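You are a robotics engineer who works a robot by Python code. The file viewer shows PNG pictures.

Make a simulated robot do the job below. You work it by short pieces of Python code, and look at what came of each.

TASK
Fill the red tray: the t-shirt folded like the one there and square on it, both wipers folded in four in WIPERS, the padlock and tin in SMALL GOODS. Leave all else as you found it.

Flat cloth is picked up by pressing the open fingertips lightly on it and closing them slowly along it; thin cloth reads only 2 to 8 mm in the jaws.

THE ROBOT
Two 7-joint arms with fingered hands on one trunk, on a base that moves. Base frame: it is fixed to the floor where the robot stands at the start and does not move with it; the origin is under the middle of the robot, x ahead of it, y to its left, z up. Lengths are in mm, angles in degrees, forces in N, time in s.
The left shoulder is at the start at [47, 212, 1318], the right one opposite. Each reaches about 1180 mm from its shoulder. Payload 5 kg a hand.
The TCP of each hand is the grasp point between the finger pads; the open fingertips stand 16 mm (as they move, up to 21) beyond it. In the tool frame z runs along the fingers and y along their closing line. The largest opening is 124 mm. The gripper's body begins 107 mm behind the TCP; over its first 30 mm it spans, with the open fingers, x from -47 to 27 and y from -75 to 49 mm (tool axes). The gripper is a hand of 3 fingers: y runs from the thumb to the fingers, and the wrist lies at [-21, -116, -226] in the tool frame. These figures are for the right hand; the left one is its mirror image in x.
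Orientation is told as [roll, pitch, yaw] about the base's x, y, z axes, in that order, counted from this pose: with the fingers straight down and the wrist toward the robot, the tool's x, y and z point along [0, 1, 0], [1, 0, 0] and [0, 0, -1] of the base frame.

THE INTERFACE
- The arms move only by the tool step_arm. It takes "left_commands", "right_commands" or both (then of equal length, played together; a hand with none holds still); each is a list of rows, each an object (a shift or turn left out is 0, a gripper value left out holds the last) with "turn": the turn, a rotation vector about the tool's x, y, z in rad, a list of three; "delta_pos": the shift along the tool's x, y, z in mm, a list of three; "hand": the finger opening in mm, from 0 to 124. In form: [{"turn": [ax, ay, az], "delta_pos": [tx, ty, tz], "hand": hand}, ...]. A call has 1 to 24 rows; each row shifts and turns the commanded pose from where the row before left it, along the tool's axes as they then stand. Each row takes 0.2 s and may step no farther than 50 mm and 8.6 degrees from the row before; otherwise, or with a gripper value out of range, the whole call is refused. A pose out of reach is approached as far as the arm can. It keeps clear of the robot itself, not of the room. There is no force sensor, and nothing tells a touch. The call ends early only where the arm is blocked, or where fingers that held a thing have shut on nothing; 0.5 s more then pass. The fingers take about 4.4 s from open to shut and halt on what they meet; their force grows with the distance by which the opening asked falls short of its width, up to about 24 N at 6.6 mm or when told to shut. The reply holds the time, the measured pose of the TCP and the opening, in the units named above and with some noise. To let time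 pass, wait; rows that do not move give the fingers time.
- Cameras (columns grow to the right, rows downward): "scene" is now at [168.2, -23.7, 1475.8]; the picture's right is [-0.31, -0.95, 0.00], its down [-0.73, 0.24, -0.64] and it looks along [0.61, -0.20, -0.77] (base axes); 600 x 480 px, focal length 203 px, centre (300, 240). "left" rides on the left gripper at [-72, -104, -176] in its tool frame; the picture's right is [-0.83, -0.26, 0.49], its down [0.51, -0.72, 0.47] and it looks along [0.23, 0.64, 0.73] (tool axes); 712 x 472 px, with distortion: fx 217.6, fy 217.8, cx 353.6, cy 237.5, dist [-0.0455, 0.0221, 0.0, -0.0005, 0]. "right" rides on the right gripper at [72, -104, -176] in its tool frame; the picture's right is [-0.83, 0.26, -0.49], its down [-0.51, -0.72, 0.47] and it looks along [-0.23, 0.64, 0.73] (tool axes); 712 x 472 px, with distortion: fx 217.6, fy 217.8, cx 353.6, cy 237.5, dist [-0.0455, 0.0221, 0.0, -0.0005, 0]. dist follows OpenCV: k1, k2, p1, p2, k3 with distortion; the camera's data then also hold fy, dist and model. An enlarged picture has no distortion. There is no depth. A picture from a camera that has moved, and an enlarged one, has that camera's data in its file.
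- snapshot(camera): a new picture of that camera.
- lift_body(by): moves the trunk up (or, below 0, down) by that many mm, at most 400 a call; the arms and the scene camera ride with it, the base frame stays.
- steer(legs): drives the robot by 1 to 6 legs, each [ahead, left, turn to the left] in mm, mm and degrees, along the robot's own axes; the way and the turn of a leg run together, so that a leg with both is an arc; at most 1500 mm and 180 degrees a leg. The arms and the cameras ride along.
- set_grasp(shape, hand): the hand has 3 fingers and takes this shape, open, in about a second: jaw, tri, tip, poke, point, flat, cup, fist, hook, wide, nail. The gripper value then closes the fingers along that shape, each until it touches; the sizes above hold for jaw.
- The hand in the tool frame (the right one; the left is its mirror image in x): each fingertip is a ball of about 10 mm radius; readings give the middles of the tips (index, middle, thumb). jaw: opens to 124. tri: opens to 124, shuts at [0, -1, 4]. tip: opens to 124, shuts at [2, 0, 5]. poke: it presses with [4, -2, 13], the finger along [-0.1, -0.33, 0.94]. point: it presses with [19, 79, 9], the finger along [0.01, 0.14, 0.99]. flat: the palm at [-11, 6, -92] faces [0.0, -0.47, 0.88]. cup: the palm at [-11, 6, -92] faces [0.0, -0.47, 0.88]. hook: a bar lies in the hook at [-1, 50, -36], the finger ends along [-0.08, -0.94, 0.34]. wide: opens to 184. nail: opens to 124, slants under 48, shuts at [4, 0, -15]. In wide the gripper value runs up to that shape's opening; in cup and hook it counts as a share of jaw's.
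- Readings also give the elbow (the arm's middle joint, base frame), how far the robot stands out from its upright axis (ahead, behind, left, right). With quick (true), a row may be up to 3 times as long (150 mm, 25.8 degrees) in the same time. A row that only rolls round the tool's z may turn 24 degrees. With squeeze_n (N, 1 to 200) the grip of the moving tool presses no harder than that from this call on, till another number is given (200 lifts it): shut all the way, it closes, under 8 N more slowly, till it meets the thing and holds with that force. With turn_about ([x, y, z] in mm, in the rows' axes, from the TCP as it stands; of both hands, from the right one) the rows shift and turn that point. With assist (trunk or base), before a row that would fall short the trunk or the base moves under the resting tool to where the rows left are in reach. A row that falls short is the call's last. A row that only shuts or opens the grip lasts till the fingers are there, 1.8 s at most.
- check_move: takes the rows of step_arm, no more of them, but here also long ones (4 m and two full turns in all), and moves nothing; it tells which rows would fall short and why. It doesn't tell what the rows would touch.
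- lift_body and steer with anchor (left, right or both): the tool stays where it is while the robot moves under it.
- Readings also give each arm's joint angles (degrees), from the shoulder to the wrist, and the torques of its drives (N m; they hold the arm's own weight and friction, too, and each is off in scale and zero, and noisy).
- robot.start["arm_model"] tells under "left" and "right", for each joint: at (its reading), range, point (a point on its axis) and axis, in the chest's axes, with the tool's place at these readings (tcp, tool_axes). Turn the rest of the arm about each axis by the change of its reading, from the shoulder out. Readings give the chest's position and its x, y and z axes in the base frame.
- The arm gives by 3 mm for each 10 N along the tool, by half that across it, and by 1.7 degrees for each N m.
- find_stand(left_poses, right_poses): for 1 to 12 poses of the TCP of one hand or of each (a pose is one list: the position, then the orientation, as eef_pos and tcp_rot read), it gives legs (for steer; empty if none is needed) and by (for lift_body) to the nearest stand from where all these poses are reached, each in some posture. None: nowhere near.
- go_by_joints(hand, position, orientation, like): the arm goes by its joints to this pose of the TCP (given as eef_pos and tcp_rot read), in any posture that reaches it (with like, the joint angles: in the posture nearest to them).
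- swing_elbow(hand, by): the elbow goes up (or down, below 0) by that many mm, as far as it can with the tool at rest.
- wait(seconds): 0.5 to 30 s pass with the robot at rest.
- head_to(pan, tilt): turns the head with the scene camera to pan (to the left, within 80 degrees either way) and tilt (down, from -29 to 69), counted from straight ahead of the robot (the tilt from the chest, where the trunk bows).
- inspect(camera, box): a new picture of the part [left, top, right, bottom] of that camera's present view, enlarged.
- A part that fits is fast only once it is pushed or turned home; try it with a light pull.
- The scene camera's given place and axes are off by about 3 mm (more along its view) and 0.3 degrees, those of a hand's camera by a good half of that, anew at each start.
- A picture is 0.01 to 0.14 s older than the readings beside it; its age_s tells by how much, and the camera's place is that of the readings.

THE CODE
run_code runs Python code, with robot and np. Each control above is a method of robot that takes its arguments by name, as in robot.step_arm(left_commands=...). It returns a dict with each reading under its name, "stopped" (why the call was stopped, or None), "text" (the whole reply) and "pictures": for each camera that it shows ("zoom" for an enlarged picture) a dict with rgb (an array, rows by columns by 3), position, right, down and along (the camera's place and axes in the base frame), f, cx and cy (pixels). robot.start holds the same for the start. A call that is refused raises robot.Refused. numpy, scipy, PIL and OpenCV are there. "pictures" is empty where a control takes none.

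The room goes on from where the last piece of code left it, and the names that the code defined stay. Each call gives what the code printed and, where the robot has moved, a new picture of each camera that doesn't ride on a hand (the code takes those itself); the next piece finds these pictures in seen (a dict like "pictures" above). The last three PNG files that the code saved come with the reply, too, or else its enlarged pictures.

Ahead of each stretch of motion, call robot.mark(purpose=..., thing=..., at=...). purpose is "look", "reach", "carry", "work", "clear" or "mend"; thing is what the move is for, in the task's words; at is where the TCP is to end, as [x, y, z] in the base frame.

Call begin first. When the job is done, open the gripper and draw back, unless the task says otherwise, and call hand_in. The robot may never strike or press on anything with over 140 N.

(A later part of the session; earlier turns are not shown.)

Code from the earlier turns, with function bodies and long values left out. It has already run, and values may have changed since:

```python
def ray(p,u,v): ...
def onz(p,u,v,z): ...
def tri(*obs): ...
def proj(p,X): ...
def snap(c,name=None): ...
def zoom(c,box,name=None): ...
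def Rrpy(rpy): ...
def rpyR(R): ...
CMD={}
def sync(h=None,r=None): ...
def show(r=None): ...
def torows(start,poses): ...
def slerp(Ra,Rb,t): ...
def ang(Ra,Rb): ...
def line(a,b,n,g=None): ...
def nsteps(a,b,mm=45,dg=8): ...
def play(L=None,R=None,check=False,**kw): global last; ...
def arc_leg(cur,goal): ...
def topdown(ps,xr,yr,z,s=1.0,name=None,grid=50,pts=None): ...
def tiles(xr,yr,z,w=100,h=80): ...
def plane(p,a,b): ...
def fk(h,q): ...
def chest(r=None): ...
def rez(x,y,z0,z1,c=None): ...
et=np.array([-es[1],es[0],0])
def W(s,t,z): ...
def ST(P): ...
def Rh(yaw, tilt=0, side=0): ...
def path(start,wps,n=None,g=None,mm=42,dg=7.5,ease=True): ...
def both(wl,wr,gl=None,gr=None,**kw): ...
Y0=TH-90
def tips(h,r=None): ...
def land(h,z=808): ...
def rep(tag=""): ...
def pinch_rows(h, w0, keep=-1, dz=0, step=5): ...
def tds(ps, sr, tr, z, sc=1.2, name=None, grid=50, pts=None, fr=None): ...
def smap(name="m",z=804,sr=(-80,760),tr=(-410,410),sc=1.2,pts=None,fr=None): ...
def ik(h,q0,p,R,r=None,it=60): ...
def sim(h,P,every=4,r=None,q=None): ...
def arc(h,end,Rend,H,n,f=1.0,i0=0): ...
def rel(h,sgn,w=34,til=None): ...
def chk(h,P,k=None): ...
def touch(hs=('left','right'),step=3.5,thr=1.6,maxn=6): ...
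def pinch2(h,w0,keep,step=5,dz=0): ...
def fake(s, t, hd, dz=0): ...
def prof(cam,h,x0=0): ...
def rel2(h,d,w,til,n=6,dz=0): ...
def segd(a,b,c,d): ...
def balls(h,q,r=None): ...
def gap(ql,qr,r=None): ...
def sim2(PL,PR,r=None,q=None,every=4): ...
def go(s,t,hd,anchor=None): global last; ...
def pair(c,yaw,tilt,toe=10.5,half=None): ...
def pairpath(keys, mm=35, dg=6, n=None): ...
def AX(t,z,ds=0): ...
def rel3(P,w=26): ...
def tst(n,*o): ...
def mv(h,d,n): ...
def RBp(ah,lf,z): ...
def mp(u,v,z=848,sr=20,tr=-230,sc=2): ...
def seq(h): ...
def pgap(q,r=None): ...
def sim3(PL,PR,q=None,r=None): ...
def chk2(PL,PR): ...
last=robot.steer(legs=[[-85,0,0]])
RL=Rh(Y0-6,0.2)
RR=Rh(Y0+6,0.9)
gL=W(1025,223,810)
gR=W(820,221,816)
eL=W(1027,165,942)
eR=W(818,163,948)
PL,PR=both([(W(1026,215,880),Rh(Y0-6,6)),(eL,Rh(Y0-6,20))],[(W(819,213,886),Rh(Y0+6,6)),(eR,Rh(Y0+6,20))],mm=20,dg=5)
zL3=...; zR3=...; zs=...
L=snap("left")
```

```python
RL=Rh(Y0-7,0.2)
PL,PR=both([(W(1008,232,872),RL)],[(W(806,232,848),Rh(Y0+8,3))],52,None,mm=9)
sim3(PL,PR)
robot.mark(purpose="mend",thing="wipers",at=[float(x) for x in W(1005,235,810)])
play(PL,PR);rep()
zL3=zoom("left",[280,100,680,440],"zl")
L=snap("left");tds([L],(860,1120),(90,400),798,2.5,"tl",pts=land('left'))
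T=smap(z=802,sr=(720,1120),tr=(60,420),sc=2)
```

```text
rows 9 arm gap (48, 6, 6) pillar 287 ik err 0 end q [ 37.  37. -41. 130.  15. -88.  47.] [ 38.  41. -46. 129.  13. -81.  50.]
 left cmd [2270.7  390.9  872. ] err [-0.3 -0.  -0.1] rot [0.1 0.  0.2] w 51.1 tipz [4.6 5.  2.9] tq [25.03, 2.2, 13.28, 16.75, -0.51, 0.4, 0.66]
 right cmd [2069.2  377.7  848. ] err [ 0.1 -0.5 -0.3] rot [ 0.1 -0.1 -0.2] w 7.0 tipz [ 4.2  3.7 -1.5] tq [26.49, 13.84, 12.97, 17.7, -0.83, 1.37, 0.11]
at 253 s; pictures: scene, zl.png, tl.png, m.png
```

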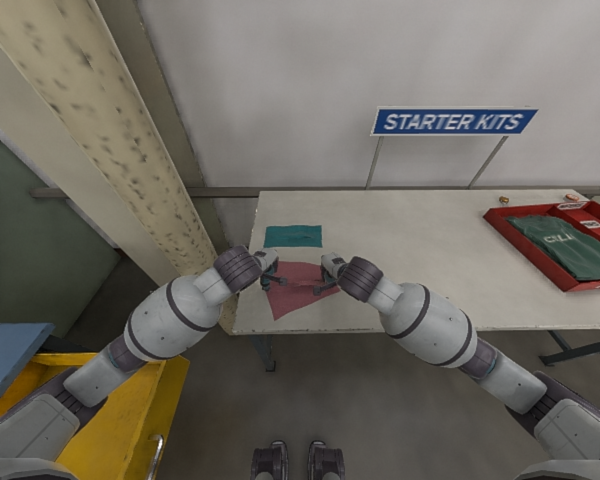

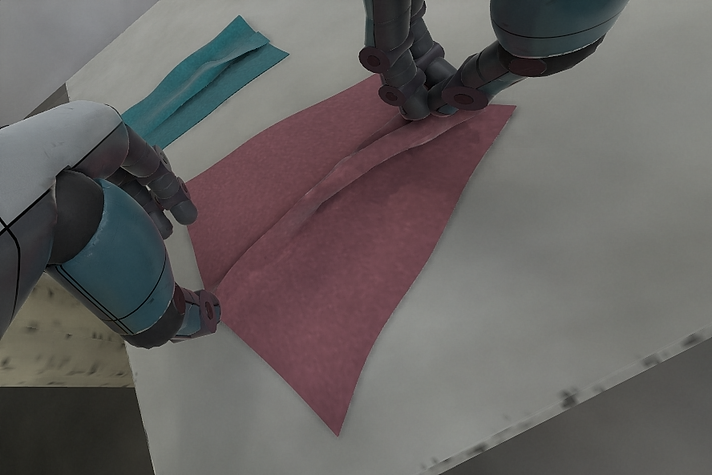

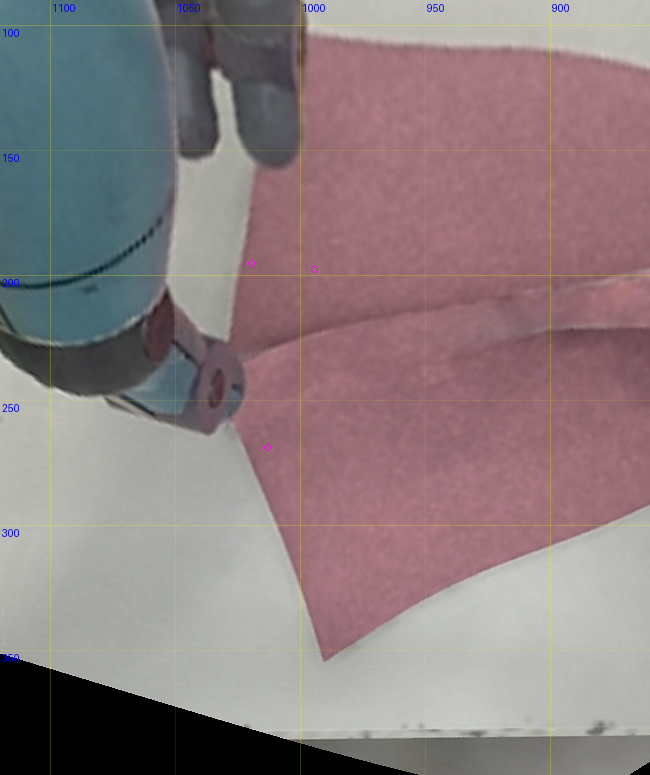

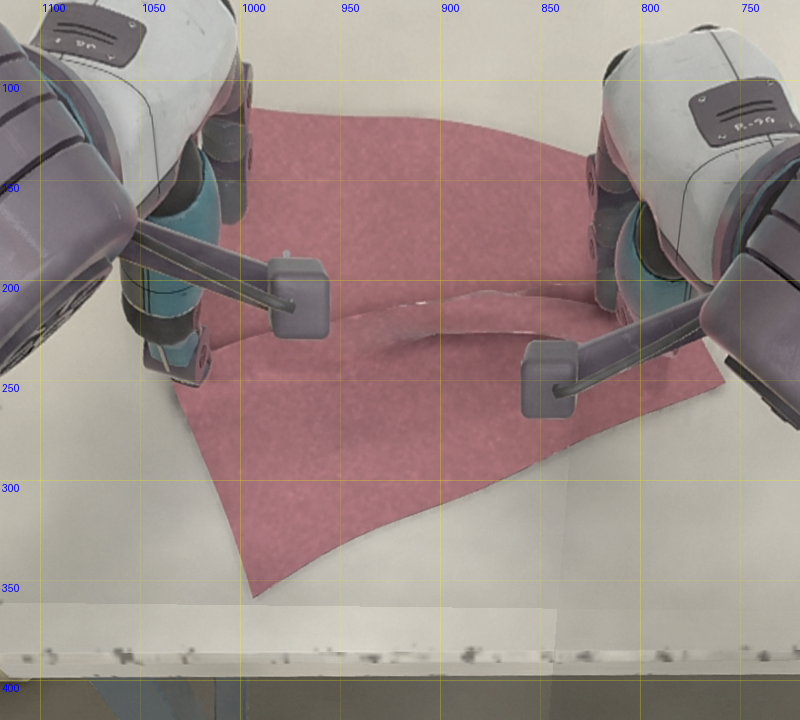

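```python
RL=Rh(Y0-5,0.2);g=W(995,230,810.5)
PL=path(CMD['left'],[(g+[0,0,30],RL),(g,RL)],mm=16,g=52)
play(PL);rep();play(pinch_rows('left',52,0,step=6));rep("shut");print(last['left_fingertips'])
eL=W(1010,160,945);eR=W(822,158,951)
PL,PR=both([(W(998,222,865),Rh(Y0-8,5)),(eL,Rh(Y0-9,20))],[(W(810,222,880),Rh(Y0+9,6)),(eR,Rh(Y0+9,20))],mm=16,dg=5)
sim3(PL,PR)
if last['left_grip_width']>2.5:
    robot.mark(purpose="work",thing="wipers",at=[float(x) for x in eL])
    play(PL,PR);rep()
zL3=zoom("left",[300,80,712,472],"zl");zR3=zoom("right",[0,80,410,472],"zr");zs=zoom("scene",[235,220,355,316],"zs")
```

```text
left cmd [2257.9  388.1  810.5] err [-0.5 -0.4  3.9] rot [ 0.1  0.1 -0.1] w 52.2 tipz [4.6 5.  2.9] tq [19.85, 1.74, 9.42, 13.8, 0.04, -0.13, 0.44]
 right cmd [2069.2  377.7  848. ] err [-0.1 -0.  -0.3] rot [ 0.1 -0.1 -0.2] w 7.0 tipz [ 4.2  3.7 -1.5] tq [26.24, 15.06, 13.23, 17.74, -0.82, 1.23, 0.05]
shut left cmd [2257.9  388.1  810.5] err [0.  0.  2.8] rot [ 0.  -0.2 -0.1] w 7.0 tipz [3.9 2.5 1.2] tq [20.29, 1.07, 9.21, 14.27, 0.36, 0.06, 0.54]
shut right cmd [2069.2  377.7  848. ] err [-0.1 -0.   0.2] rot [ 0.1 -0.2 -0.2] w 7.0 tipz [ 4.2  3.7 -1.5] tq [27.01, 15.07, 12.44, 17.78, -0.73, 1.11, 0.15]
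[[-9.5, 11.9, 3.9], [14.5, 9.2, 2.5], [-1.5, -5.5, 1.2]]
rows 11 arm gap (35, 6, 6) pillar 275 ik err 0 end q [ 38.  39. -39. 132.   5. -75.  47.] [ 42.  38. -43. 131.   5. -75.  49.]
 left cmd [2277.4  319.2  945. ] err [ 0.2 -0.3 -0.1] rot [-0.1  0.   0.3] w 4.1 tipz [5.3 2.8 1.2] tq [25.39, 2.73, 14.07, 15.97, -0.94, 0.83, 0.65]
 right cmd [2090.   304.9  951. ] err [ 0.7 -0.6 -0.3] rot [-0.2  0.1  0.3] w 7.0 tipz [ 4.2  3.7 -1.5] tq [29.79, 14.52, 13.77, 16.76, -1.12, 1.56, 0.21]
at 262 s; pictures: scene, zl.png, zr.png, zs.png
```

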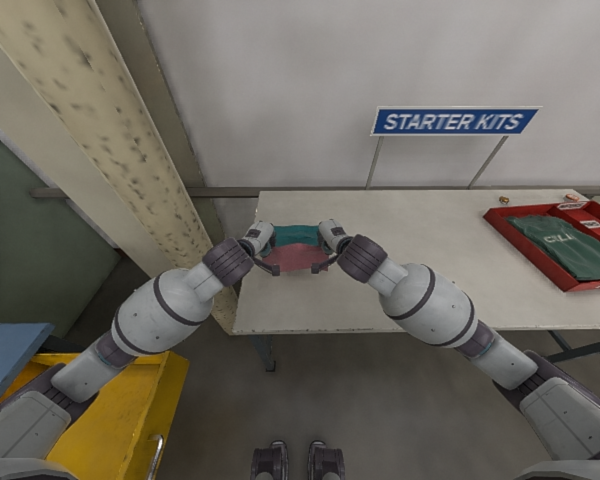

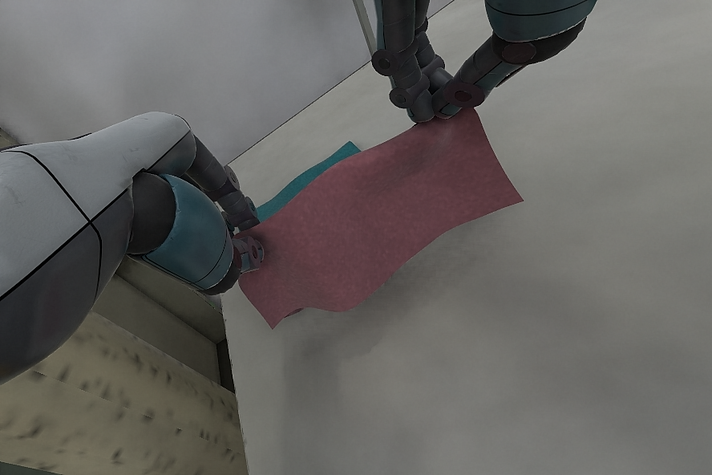

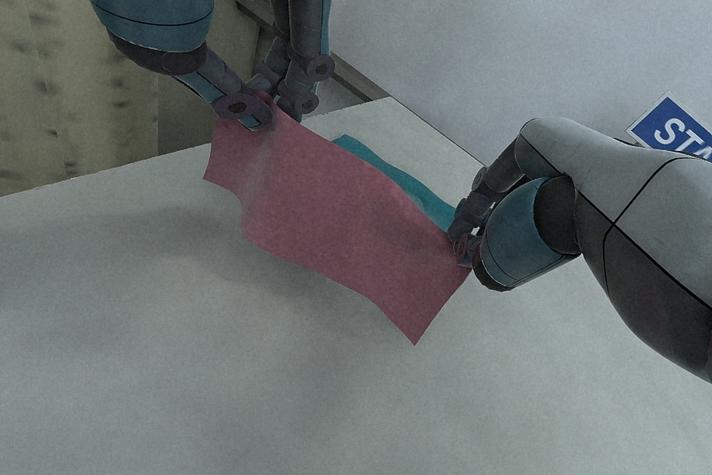

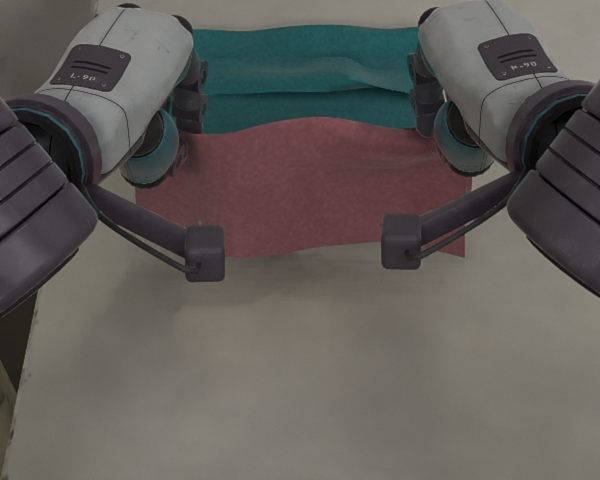

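```python
tst("R",(zL3,523,201),(zR3,415,345),(zs,465,256))
tst("L",(zL3,273,329),(zR3,204,178))
tst("bulge",(zL3,340,311),(zR3,250,243))
tst("top mid",(zL3,345,160),(zR3,385,175),(zs,322,117))
```

```text
R [802.3 189.7] z 843.4 [0.6, 3.3, 2.7]
L [1043.9  167.2] z 848.0 [1.9, 1.9]
bulge [979.9 176.6] z 824.4 [1.1, 1.1]
top mid [907.8 158.6] z 959.7 [3.0, 1.4, 1.7]
at 262 s; pictures: none, as the robot has not moved
```

```python
def two(t,z,tilt,sl=1012,sr=820,toe=9): return (W(sl,t,z),Rh(Y0-toe,tilt)),(W(sr,t-2,z+6),Rh(Y0+toe,tilt))
K=[two(135,925,27),two(170,908,28),two(225,885,28),two(268,855,26),two(296,828,22)]
PL,PR=both([k[0] for k in K],[k[1] for k in K],mm=17,dg=5)
PL2=[(PL[-1][0]+et*17*i/5+[0,0,-1*i/5],slerp(PL[-1][1],Rh(Y0-9,4),i/5),32.) for i in range(1,6)]
PR2=[(PR[-1][0]+et*17*i/5+[0,0,-1*i/5],slerp(PR[-1][1],Rh(Y0+9,4),i/5),32.) for i in range(1,6)]
sim3(PL+PL2,PR+PR2)
if chk2(PL+PL2,PR+PR2):
    robot.mark(purpose="work",thing="wipers",at=[float(x) for x in PL[-1][0]])
    play(PL,PR);rep()
    zL3=zoom("left",[300,80,712,400],"zl");zR3=zoom("right",[0,80,410,400],"zr")
    T=smap(z=802,sr=(720,1120),tr=(60,420),sc=2)
```

```text
rows 20 arm gap (42, 6, 6) pillar 273 ik err 0 end q [ 23.  41. -42. 137.   3. -80.  49.] [ 28.  41. -47. 137.   4. -81.  51.]
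 left cmd [2270.6  455.   828. ] err [-0.2 -0.2 -0.6] rot [-0.2  0.2  0.1] w 4.1 tipz [4.5 2.8 1.3] tq [11.56, 4.54, 9.34, 20.59, -0.89, 0.67, 0.63]
 right cmd [2079.1  440.5  834. ] err [ 0.  -0.4 -0.2] rot [ 0.2 -0.1  0.2] w 7.0 tipz [ 4.2  3.7 -1.5] tq [15.63, 17.08, 8.76, 21.14, -1.06, 1.08, 0.08]
at 266 s; pictures: scene, zl.png, zr.png, m.png
```

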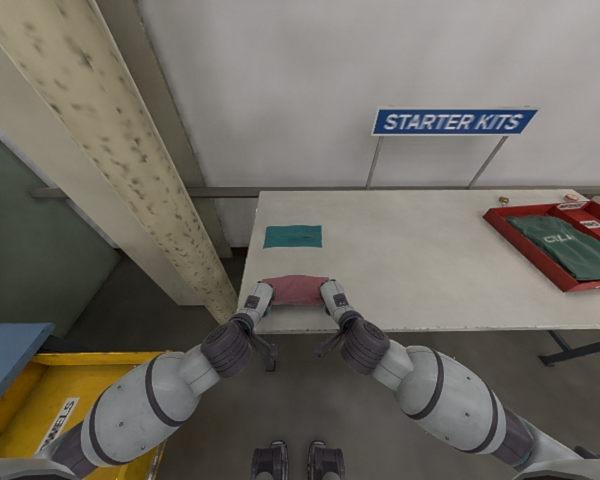

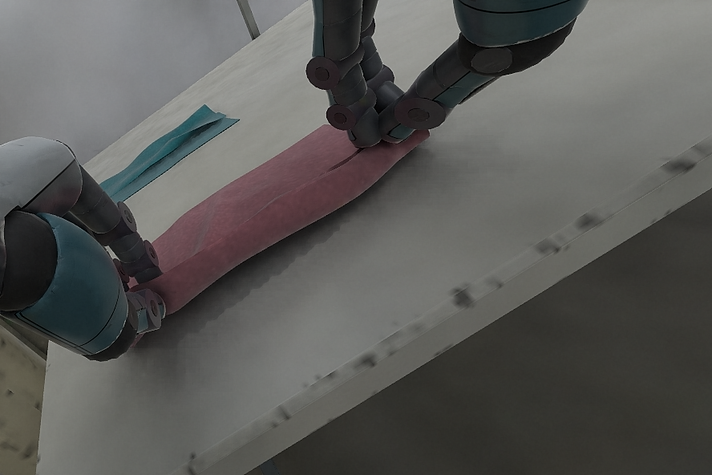

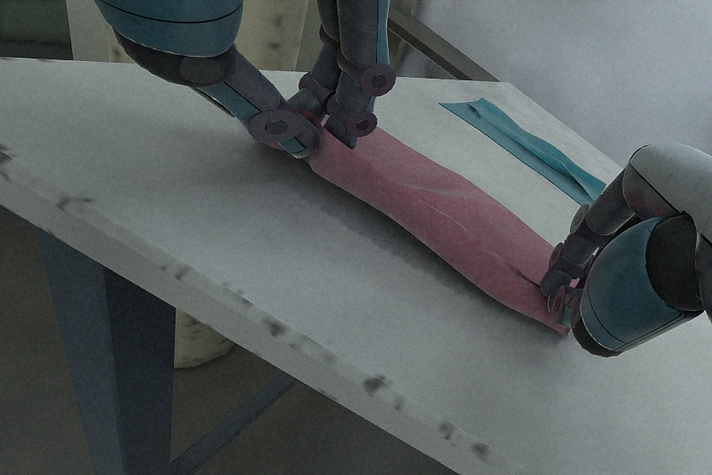

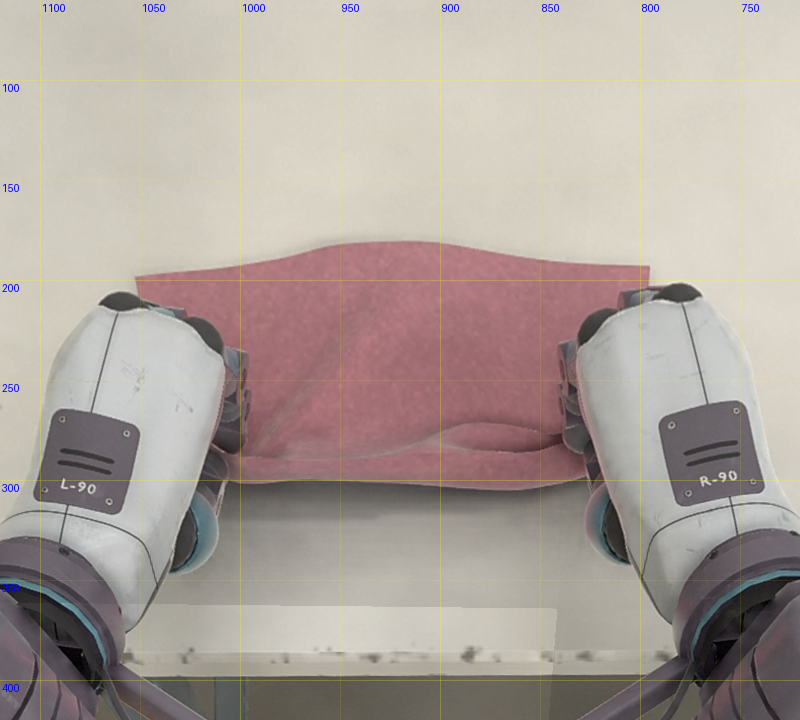

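```python
PL3=path(PL2[-1][:2],[(W(1012,340,828),Rh(Y0-9,0)),(W(1014,335,858),Rh(Y0-9,0)),(W(1022,230,885),Rh(Y0-8,0)),(W(1033,-50,862),Rh(Y0-6,0))],n=15,mm=38,g=32)
PR3=path(PR2[-1][:2],[(W(820,338,834),Rh(Y0+9,0)),(W(821,333,864),Rh(Y0+9,0)),(W(824,228,891),Rh(Y0+8,0)),(W(830,-52,868),Rh(Y0+6,0))],n=15,mm=38,g=38)
sim3(PL2+PL3,PR2+PR3)
if chk2(PL2+PL3,PR2+PR3):
    robot.mark(purpose="clear",thing="wipers",at=[float(x) for x in PL3[-1][0]])
    play(PL2+PL3,PR2+PR3);rep()
    L=snap("left");R=snap("right")
    tds([L],(900,1110),(-130,80),804,3,"tl",pts=land('left'));tds([R],(760,970),(-130,80),811,3,"tr",pts=land('right'))
    T=smap(z=802,sr=(720,1120),tr=(-160,420),sc=1.7)
```

```text
rows 20 arm gap (38, 6, 6) pillar 128 ik err 0 end q [ 58.  24. -38.  89.  24. -74.  30.] [ 61.  21. -42.  87.  23. -74.  32.]
 left cmd [2314.1  111.1  862. ] err [ 0.3 -0.6 -0.3] rot [ 0.2  0.1 -0.1] w 31.8 tipz [4.6 5.4 3.8] tq [43.1, -0.39, 13.99, 18.07, -0.23, 0.75, 0.61]
 right cmd [2111.7   95.9  868. ] err [ 0.7 -0.5 -0.5] rot [0.2 0.  0.2] w 38.9 tipz [5.1 4.7 3.2] tq [49.3, 3.82, 13.61, 18.05, -0.36, 1.41, 0.07]
at 270 s; pictures: scene, tl.png, tr.png, m.png
```

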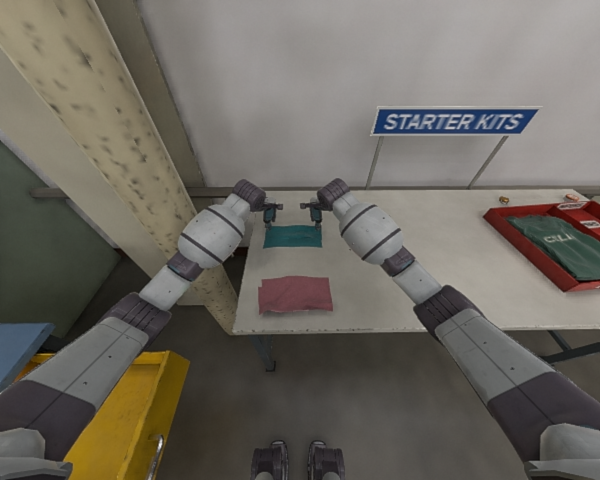

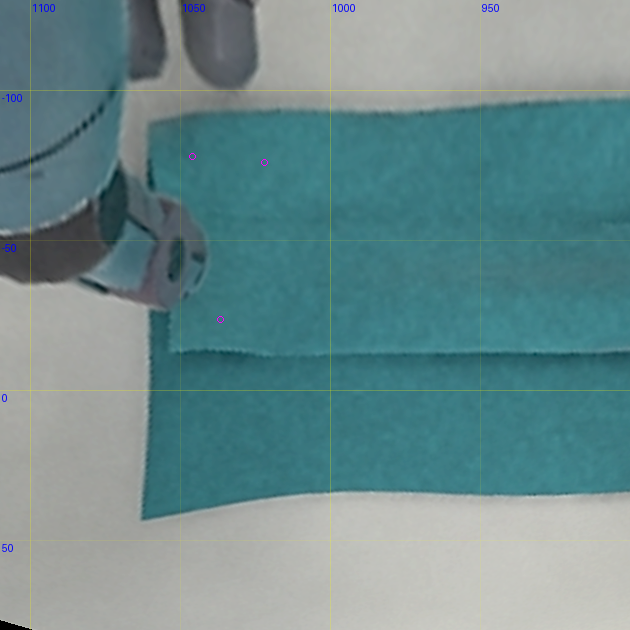

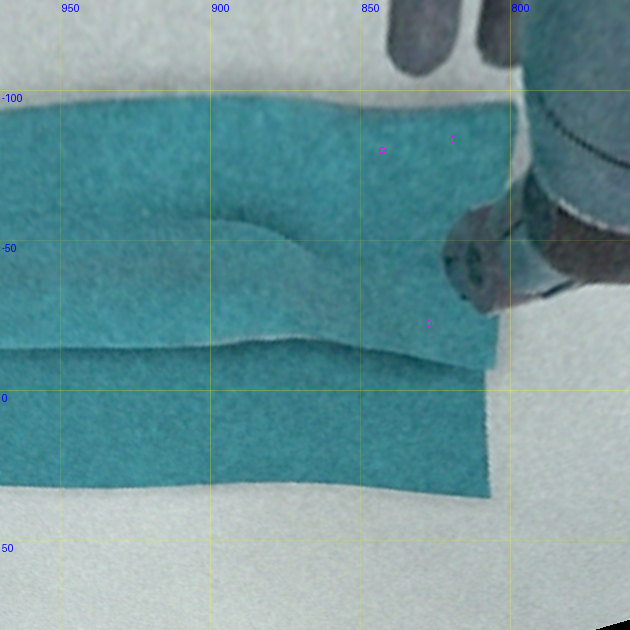

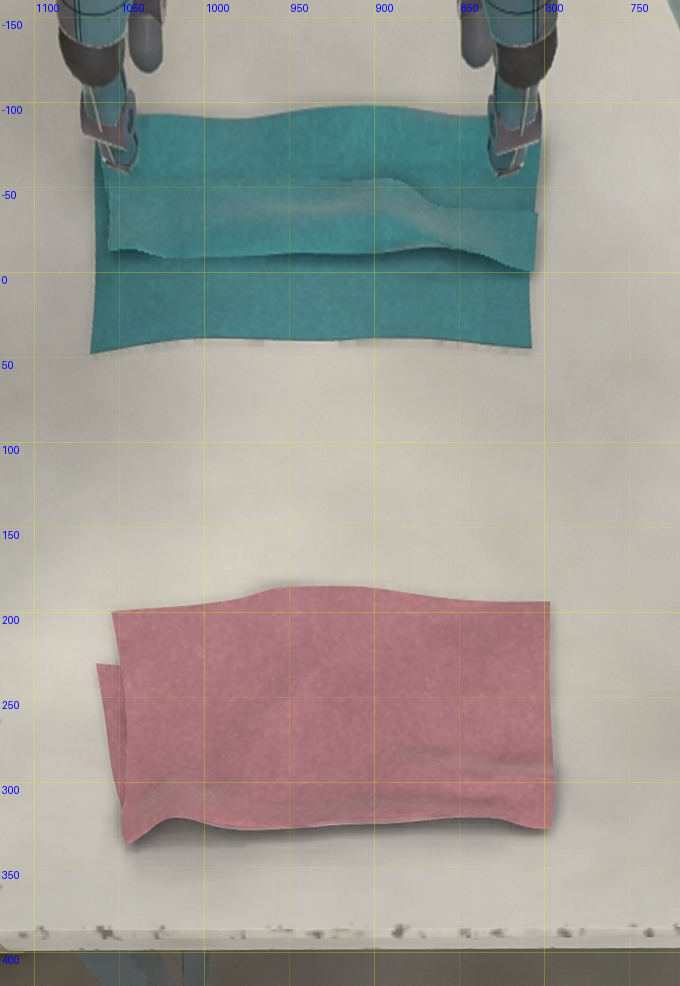

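```python
RL=Rh(Y0-6,-0.6);RR=Rh(Y0+6,0.1)
gL=W(1033,-51,812.5);gR=W(830,-53,818.5)
PL,PR=both([(gL,RL)],[(gR,RR)],mm=14)
robot.mark(purpose="mend",thing="wipers",at=[float(x) for x in gL+et*28])
play(PL,PR);rep();touch(thr=2.0,maxn=2)
def spread(h,w0,w1,Rend,n=11):
    p,R=CMD[h];y=R[:,1].copy();y[2]=0;y/=np.linalg.norm(y)
    return [(p-y*(w1-w0)/2*i/n+[0,0,-1.0*i/n],slerp(R,Rend,i/n),float(w0+(w1-w0)*i/n)) for i in range(1,n+1)]
play(spread('left',32,90,Rh(Y0-6,0.5)),spread('right',38,90,Rh(Y0+6,0.9)));rep()
zL3=zoom("left",[300,130,660,420],"zl");zR3=zoom("right",[50,130,410,420],"zr")
T=smap(z=802,sr=(720,1120),tr=(-200,140),sc=2)
```

```text
left cmd [2314.2  110.1  812.5] err [0.1 0.3 2.2] rot [ 0.1 -0.2 -0.1] w 32.2 tipz [4.6 5.4 3.1] tq [38.56, -0.46, 12.16, 14.91, 0.23, 0.05, 0.53]
 right cmd [2111.7   94.9  818.5] err [0.5 0.1 1.8] rot [ 0.1 -0.2  0.2] w 39.2 tipz [5.1 4.7 3.2] tq [44.07, 3.24, 11.58, 15.95, -0.12, 0.61, -0.02]
touch left cmd [2314.2  110.1  812.5] err [ 0.1 -0.1  2.6] rot [ 0.1 -0.1 -0.2] w 31.1 tipz [4.6 5.3 4.3] tq [38.56, -0.78, 12.39, 15.36, 0.24, 0.1, 0.52]
touch right cmd [2111.7   94.9  816.5] err [0.6 0.3 3.8] rot [0.1 0.  0.2] w 38.9 tipz [5.1 4.7 2.3] tq [41.95, 4.18, 10.5, 14.64, -0.02, 0.34, -0.02]
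 left cmd [2315.3  139.1  811.5] err [-0.1 -0.6  0.8] rot [ 0.2 -0.   0.2] w 98.8 tipz [5.5 3.9 3.4] tq [38.33, -0.41, 13.92, 16.18, -0.08, 0.41, 0.53]
 right cmd [2107.3  120.5  815.5] err [1.  0.5 3. ] rot [0.1 0.1 0.1] w 97.3 tipz [4.8 4.9 3.2] tq [41.55, 6.04, 11.55, 15.19, -0.19, 0.39, -0.02]
at 276 s; pictures: scene, zl.png, zr.png, m.png
```

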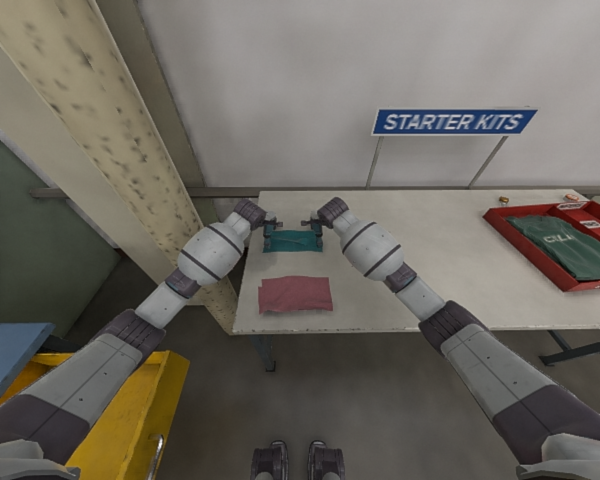

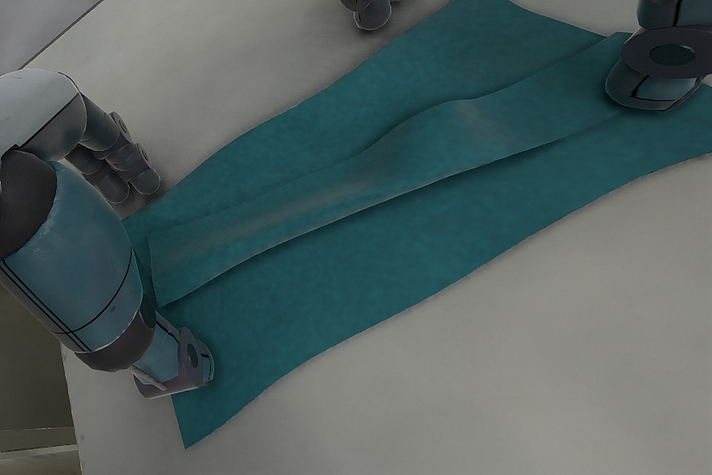

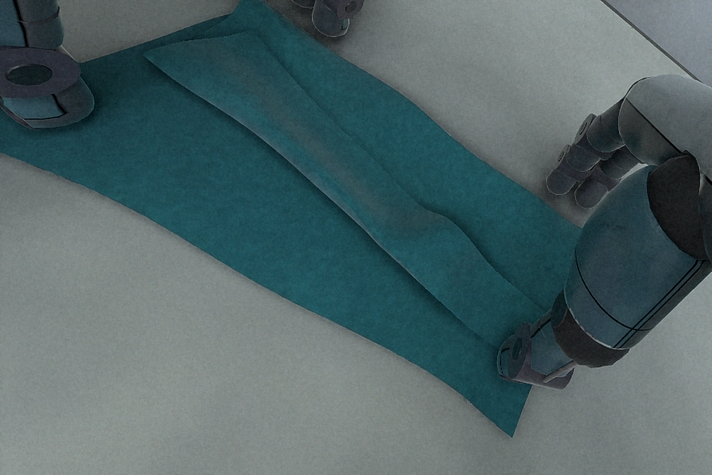

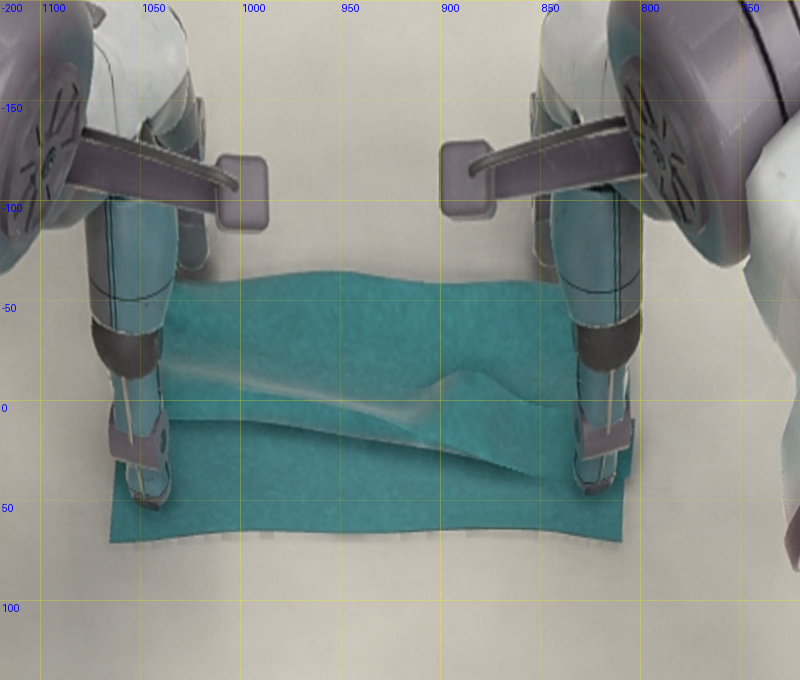

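```python
L=snap("left");R=snap("right")
tds([L],(900,1110),(-110,90),804,3,"tl",pts=land('left'));tds([R],(760,970),(-110,90),811,3,"tr",pts=land('right'))
print([ST(x) for x in tips('left')],[ST(x) for x in tips('right')])
```

```text
[array([1022.1,  -74.9]), array([1045.7,  -85.3]), array([1041.6,   42.2])] [array([843. , -79.1]), array([817.6, -87.1]), array([822.1,  36.9])]
at 276 s; pictures: tl.png, tr.png
```

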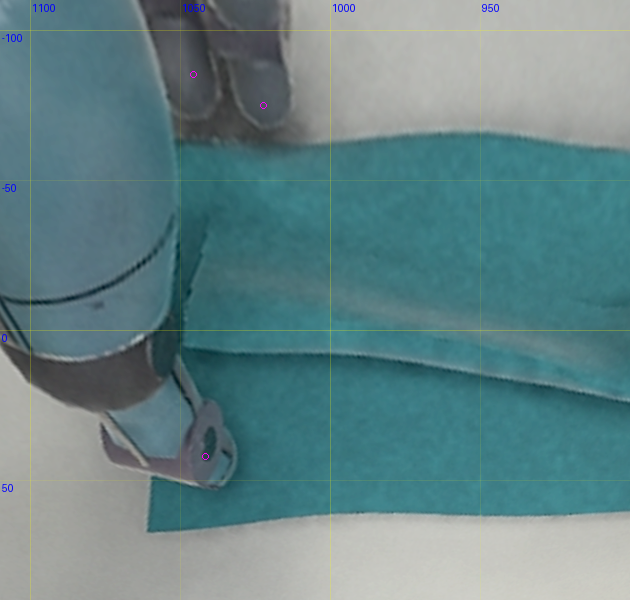

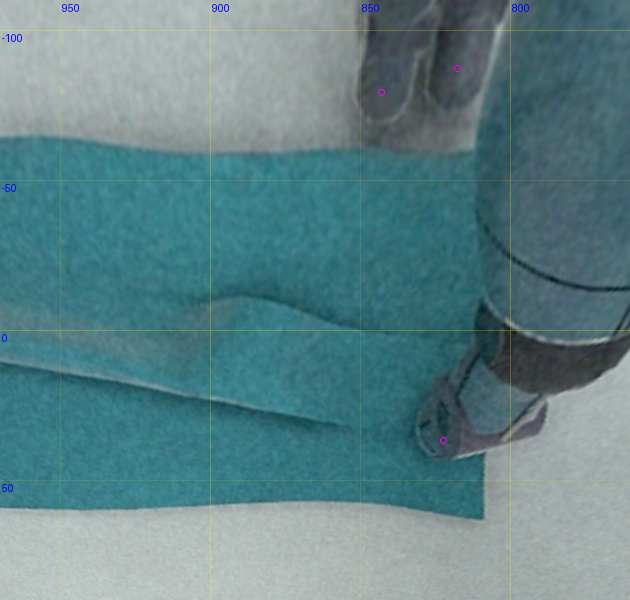

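```python
RL=Rh(Y0-9,0.0);RR=Rh(Y0+9,0.6)
gL=W(1020,-54,811);gR=W(832,-47,817)
def hop(h,g,R,w,n=12,up=22):
    p=CMD[h][0];P=path(CMD[h],[(p+[0,0,up],CMD[h][1]),(g+[0,0,up+3],R)],n=n,mm=12,g=w)
    P[0]=P[0][:2]+(None,);P[1]=P[1][:2]+(None,);P[2]=P[2][:2]+(None,)
    return P+[P[-1]]*3+line(P[-1],(g,R),3,w)
PL,PR=hop('left',gL,RL,25),hop('right',gR,RR,34);sim3(PL,PR)
robot.mark(purpose="mend",thing="wipers",at=[float(x) for x in gL])
play(PL,PR);rep();touch(thr=2.2,maxn=2)
zL3=zoom("left",[300,170,560,400],"zl");zR3=zoom("right",[150,170,410,400],"zr")
```

```text
rows 18 arm gap (35, 6, 6) pillar 133 ik err 0 end q [ 56.  23. -39.  84.  23. -68.  27.] [ 58.  21. -43.  84.  23. -68.  30.]
 left cmd [2301.4  106.3  811. ] err [ 0.2 -0.6  4. ] rot [ 0.2 -0.1  0.1] w 25.2 tipz [5.3 5.2 3. ] tq [38.19, -0.69, 12.0, 14.45, 0.16, 0.16, 0.45]
 right cmd [2113.3  101.   817. ] err [0.6 1.3 2.9] rot [ 0.1 -0.2 -0.2] w 34.4 tipz [5.5 4.4 3.9] tq [43.65, 3.56, 11.07, 15.08, -0.05, 0.69, -0.17]
touch left cmd [2301.4  106.3  811. ] err [ 0.2 -0.6  4. ] rot [ 0.2 -0.1  0.1] w 25.2 tipz [5.3 5.2 3. ] tq [38.19, -0.69, 12.0, 14.45, 0.16, 0.16, 0.45]
touch right cmd [2113.3  101.   817. ] err [0.6 1.3 2.9] rot [ 0.1 -0.2 -0.2] w 34.4 tipz [5.5 4.4 3.9] tq [43.65, 3.56, 11.07, 15.08, -0.05, 0.69, -0.17]
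at 280 s; pictures: scene, zl.png, zr.png
```

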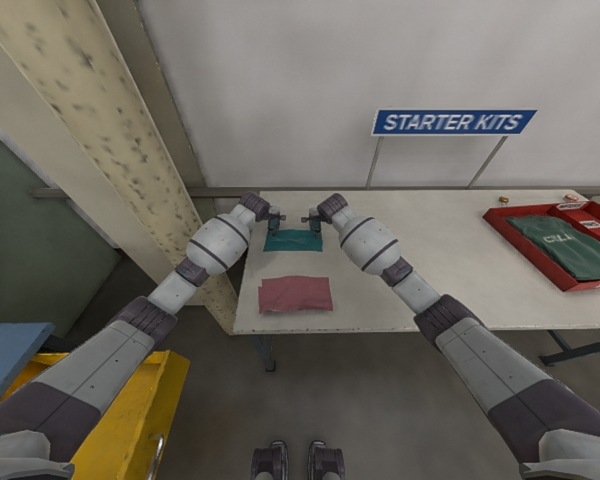

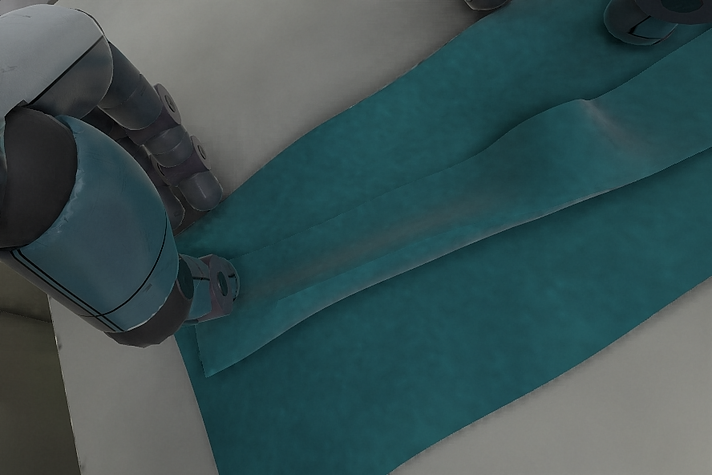

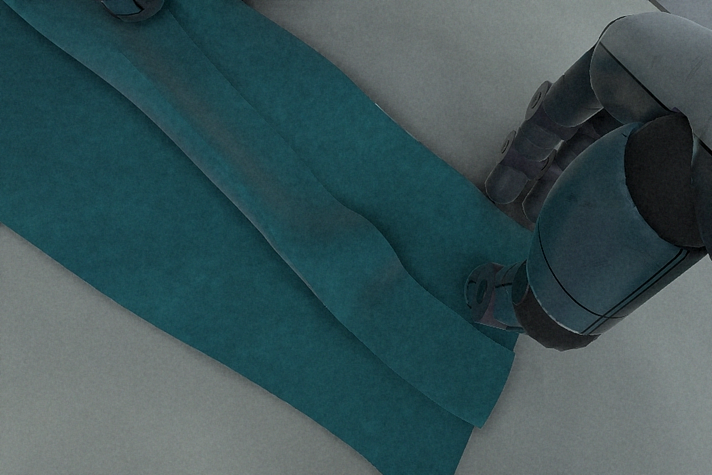

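```python
play(pinch2('left',25,-1.0),pinch2('right',34,-1.0));rep("shut");print(last['left_fingertips'],last['right_fingertips'])
print(ST(last['left_eef_pos']),ST(last['right_eef_pos']))
zL3=zoom("left",[300,170,560,400],"zl");zR3=zoom("right",[150,170,410,400],"zr")
if min(last['left_grip_width'],last['right_grip_width'])>3.5:
    eL=W(1018,-20,958);eR=W(833,-20,964)
    PL,PR=both([(W(1019,-25,880),Rh(Y0-9,6)),(eL,Rh(Y0-9,20))],[(W(832,-22,886),Rh(Y0+9,6)),(eR,Rh(Y0+9,20))],mm=16,dg=5)
    robot.mark(purpose="work",thing="wipers",at=[float(x) for x in eL])
    play(PL,PR);rep()
    zL3=zoom("left",[300,80,712,472],"zl");zR3=zoom("right",[0,80,410,472],"zr");zs=zoom("scene",[245,185,345,265],"zs")
```

```text
shut left cmd [2302.5  118.8  811. ] err [ 0.5 -0.7  2.9] rot [ 0.1 -0.2  0.1] w 0.0 tipz [5.  2.5 2.7] tq [37.83, -0.49, 12.8, 14.95, -0.2, 0.19, 0.57]
shut right cmd [2109.6  117.6  817. ] err [0.2 0.3 1.8] rot [ 0.1 -0.1  0.1] w 10.4 tipz [4.3 2.7 0.3] tq [44.2, 7.01, 13.07, 16.22, -0.37, 0.69, -0.01]
[[-10.0, 5.9, 5.0], [14.6, 5.4, 2.5], [1.9, -2.4, 2.7]] [[7.9, 14.8, 4.3], [-15.5, 12.0, 2.7], [3.3, -3.5, 0.3]]
[1022.4  -42.3] [829.6 -29.9]
at 282 s; pictures: scene, zl.png, zr.png
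```

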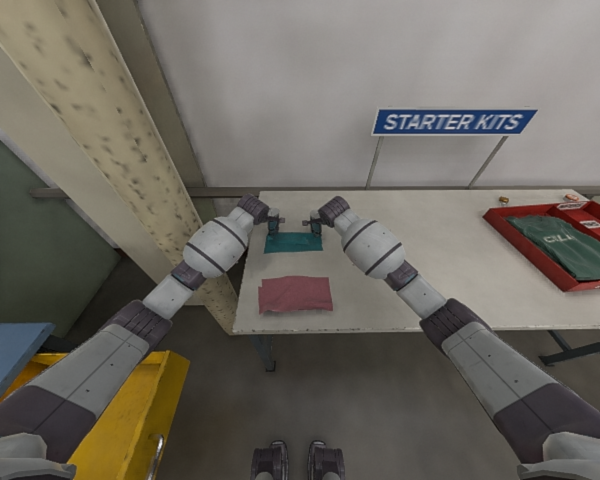

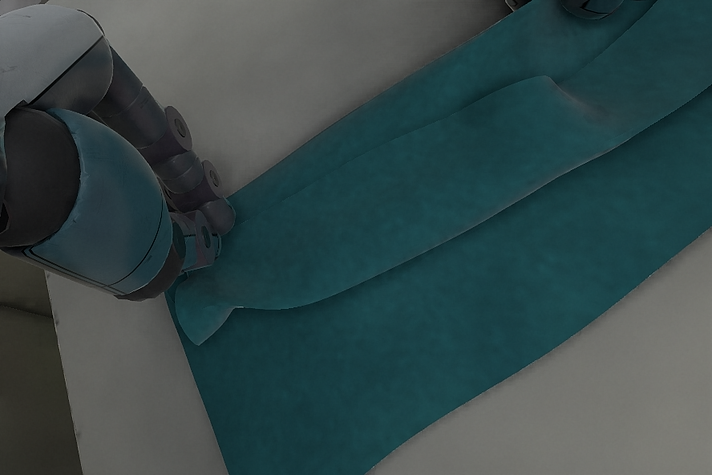

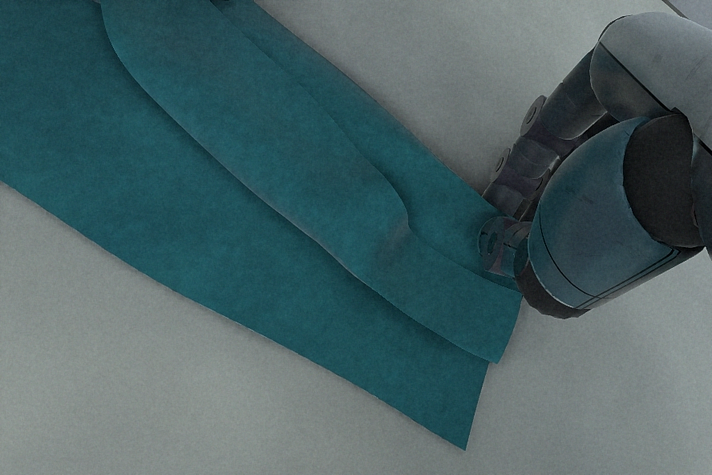

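```python
c=zoom("left",[322,250,422,350],"zl");b=zoom("right",[170,120,290,220],"zr")
T=smap(z=802,sr=(720,1120),tr=(-200,140),sc=2)
```

```text
at 282 s; pictures: zl.png, zr.png, m.png
```

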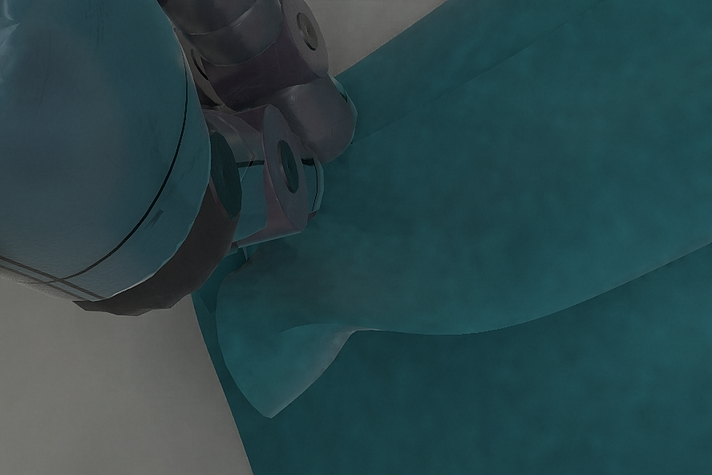

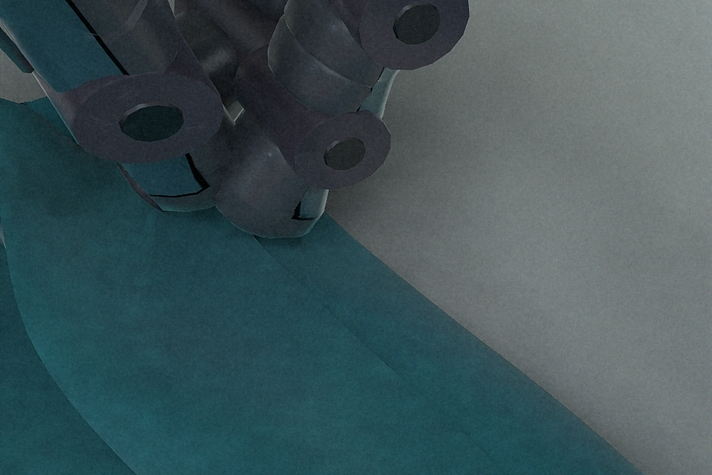

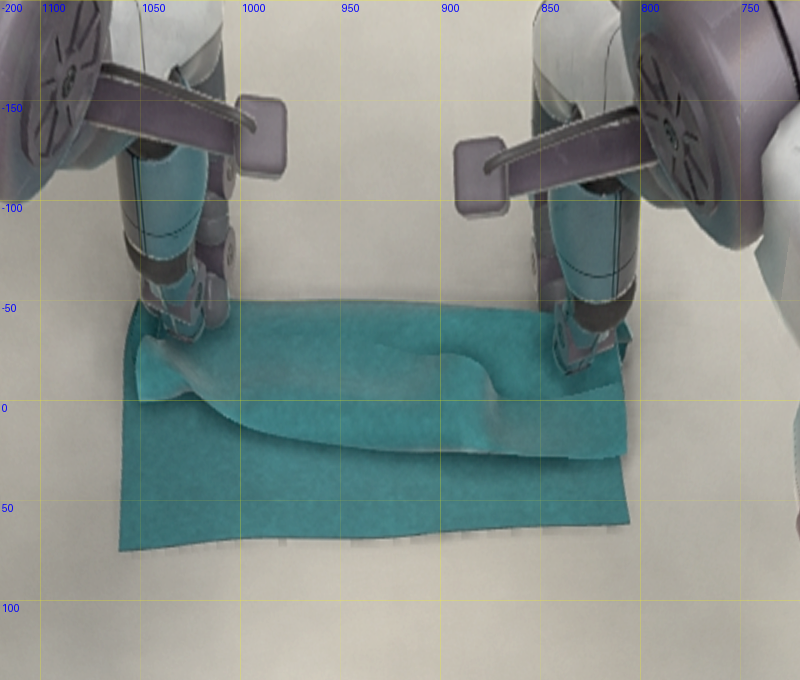

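```python
def spread2(h,yaw,yf0,w0,w1,z0,neutral,up=2.3,step=5):
    p,R=CMD[h];y=R[:,1].copy();y[2]=0;y/=np.linalg.norm(y);f=p+y*yf0;out=[]
    for w in [w0]+list(np.arange(max(w0,8)+step,w1+0.1,step)):
        d=w+20;tl=neutral-np.degrees(up/d);yf=max(yf0,w/2+10) if w>0 else yf0
        q=f-y*(yf+5*np.sin(np.radians(tl)));q[2]=z0-yf*np.sin(np.radians(tl));out.append((q,Rh(yaw,tl),float(w)))
    return [out[0]]+out
P=spread2('left',Y0-9,5.7,0,68,811,0.2);print([(ST(p[0]).round(),round(p[0][2],1),p[2]) for p in P][::3])
robot.mark(purpose="mend",thing="wipers",at=[float(x) for x in P[-1][0]])
play(P);rep()
zL3=zoom("left",[300,130,660,420],"zl");zR3=zoom("right",[50,130,410,420],"zr")
T=smap(z=802,sr=(720,1120),tr=(-200,140),sc=2)
```

```text
[(array([1022.,  -42.]), np.float64(811.6), 0.0), (array([1024.,  -29.]), np.float64(812.1), 18.0), (array([1025.,  -21.]), np.float64(812.1), 33.0), (array([1026.,  -14.]), np.float64(812.0), 48.0), (array([1028.,   -6.]), np.float64(812.0), 63.0)]
 left cmd [2306.   156.8  812. ] err [ 0.2 -1.3  3.1] rot [ 0.  -0.6 -0. ] w 74.4 tipz [5.  3.7 4.5] tq [33.95, -0.21, 11.77, 15.29, 0.5, -0.21, 0.57]
 right cmd [2109.6  117.6  817. ] err [-0.2  0.6  2.4] rot [ 0.1 -0.1  0.1] w 4.4 tipz [4.5 4.1 1. ] tq [42.98, 5.67, 12.25, 15.46, -0.22, 0.66, -0.08]
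at 286 s; pictures: scene, zl.png, zr.png, m.png
```

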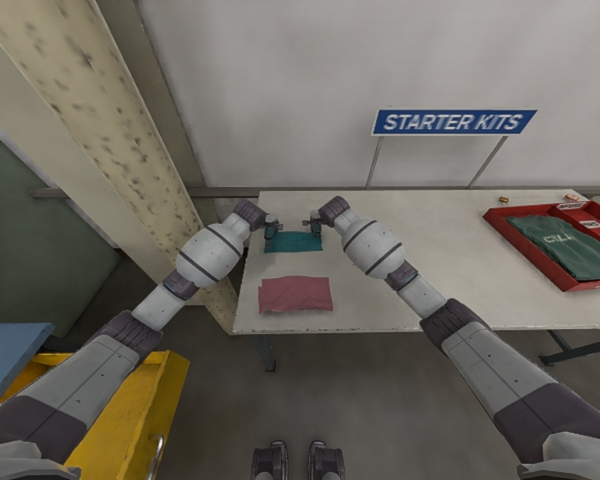

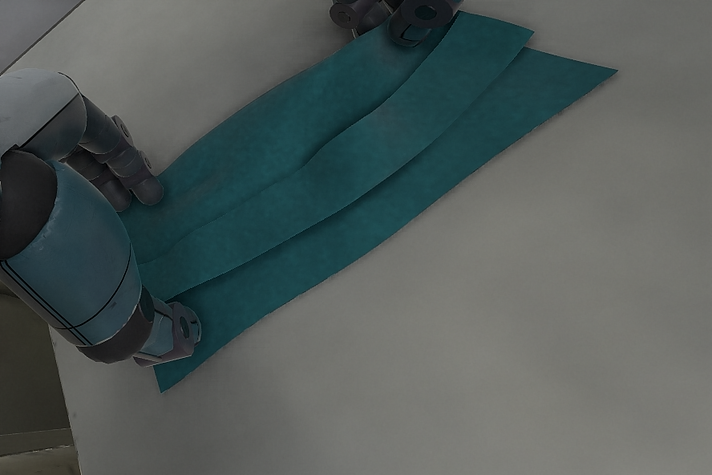

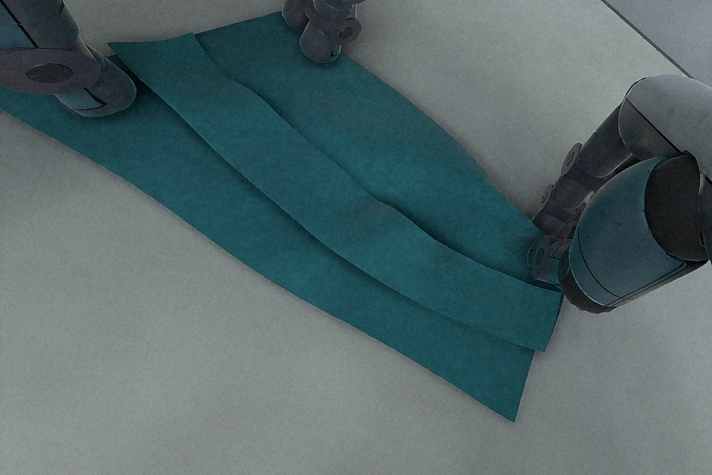

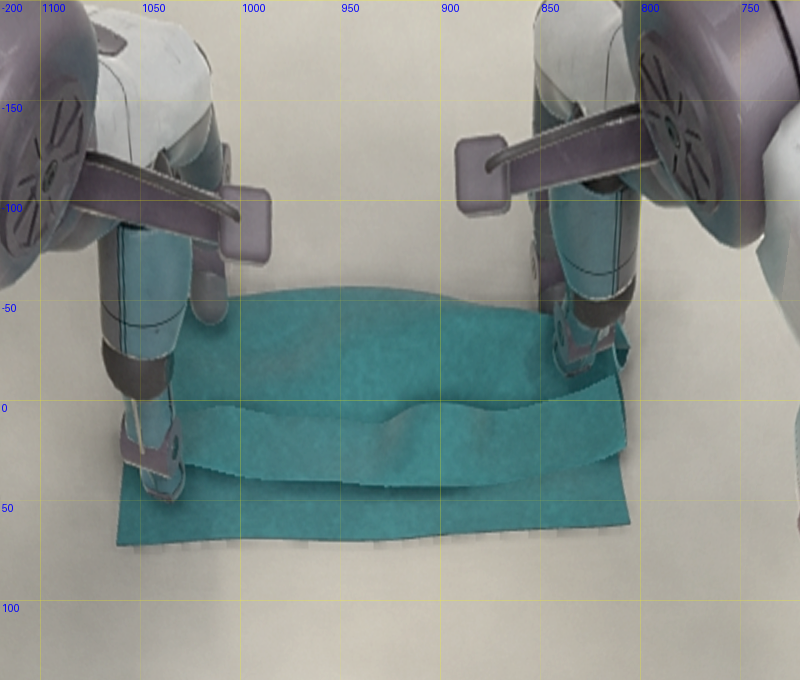

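```python
RL=Rh(Y0-9,-0.1);gL=W(1019,-45,811)
p=CMD['left'][0]
P=path(CMD['left'],[(p+[0,0,24],CMD['left'][1]),(gL+[0,0,26],RL)],n=9,mm=12,g=37)
P=[q[:2]+(None if i<2 else 37.,) for i,q in enumerate(P)]
robot.mark(purpose="mend",thing="wipers",at=[float(x) for x in gL])
play(P+line(P[-1],(gL,RL),3,37));rep()
zL3=zoom("left",[300,170,560,400],"zl0")
play(pinch2('left',37,-1.0));rep("shut");print(last['left_fingertips'],last['right_fingertips'])
zL3=zoom("left",[300,170,560,400],"zl");zR3=zoom("right",[150,110,410,360],"zr")
```

```text
left cmd [2299.8  115.2  811. ] err [ 0.1 -0.6  3.3] rot [ 0.1  0.2 -0.1] w 36.3 tipz [4.6 5.1 3.8] tq [37.79, -0.57, 12.09, 14.11, 0.05, 0.12, 0.44]
 right cmd [2109.6  117.6  817. ] err [-0.4  0.7  2.4] rot [ 0.1 -0.1  0.1] w 4.4 tipz [4.5 4.1 1. ] tq [42.44, 4.8, 12.41, 15.81, -0.23, 0.68, -0.09]
shut left cmd [2301.5  133.6  811. ] err [-1.1 -0.4  3.9] rot [ 0.   0.1 -0.2] w 0.0 tipz [6.5 5.7 4.3] tq [35.27, 0.72, 12.86, 12.9, -0.39, -0.34, 0.36]
shut right cmd [2109.6  117.6  817. ] err [-0.1  0.9  2.4] rot [ 0.2 -0.1  0.1] w 4.4 tipz [4.5 4.1 1. ] tq [42.66, 6.49, 12.48, 15.76, -0.39, 0.32, -0.03]
[[-7.7, 6.7, 6.5], [16.0, 5.2, 5.7], [1.5, -11.0, 4.3]] [[9.6, 12.5, 4.5], [-15.1, 8.9, 4.1], [2.6, -4.9, 1.0]]
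at 292 s; pictures: scene, zl0.png, zl.png, zr.png
```

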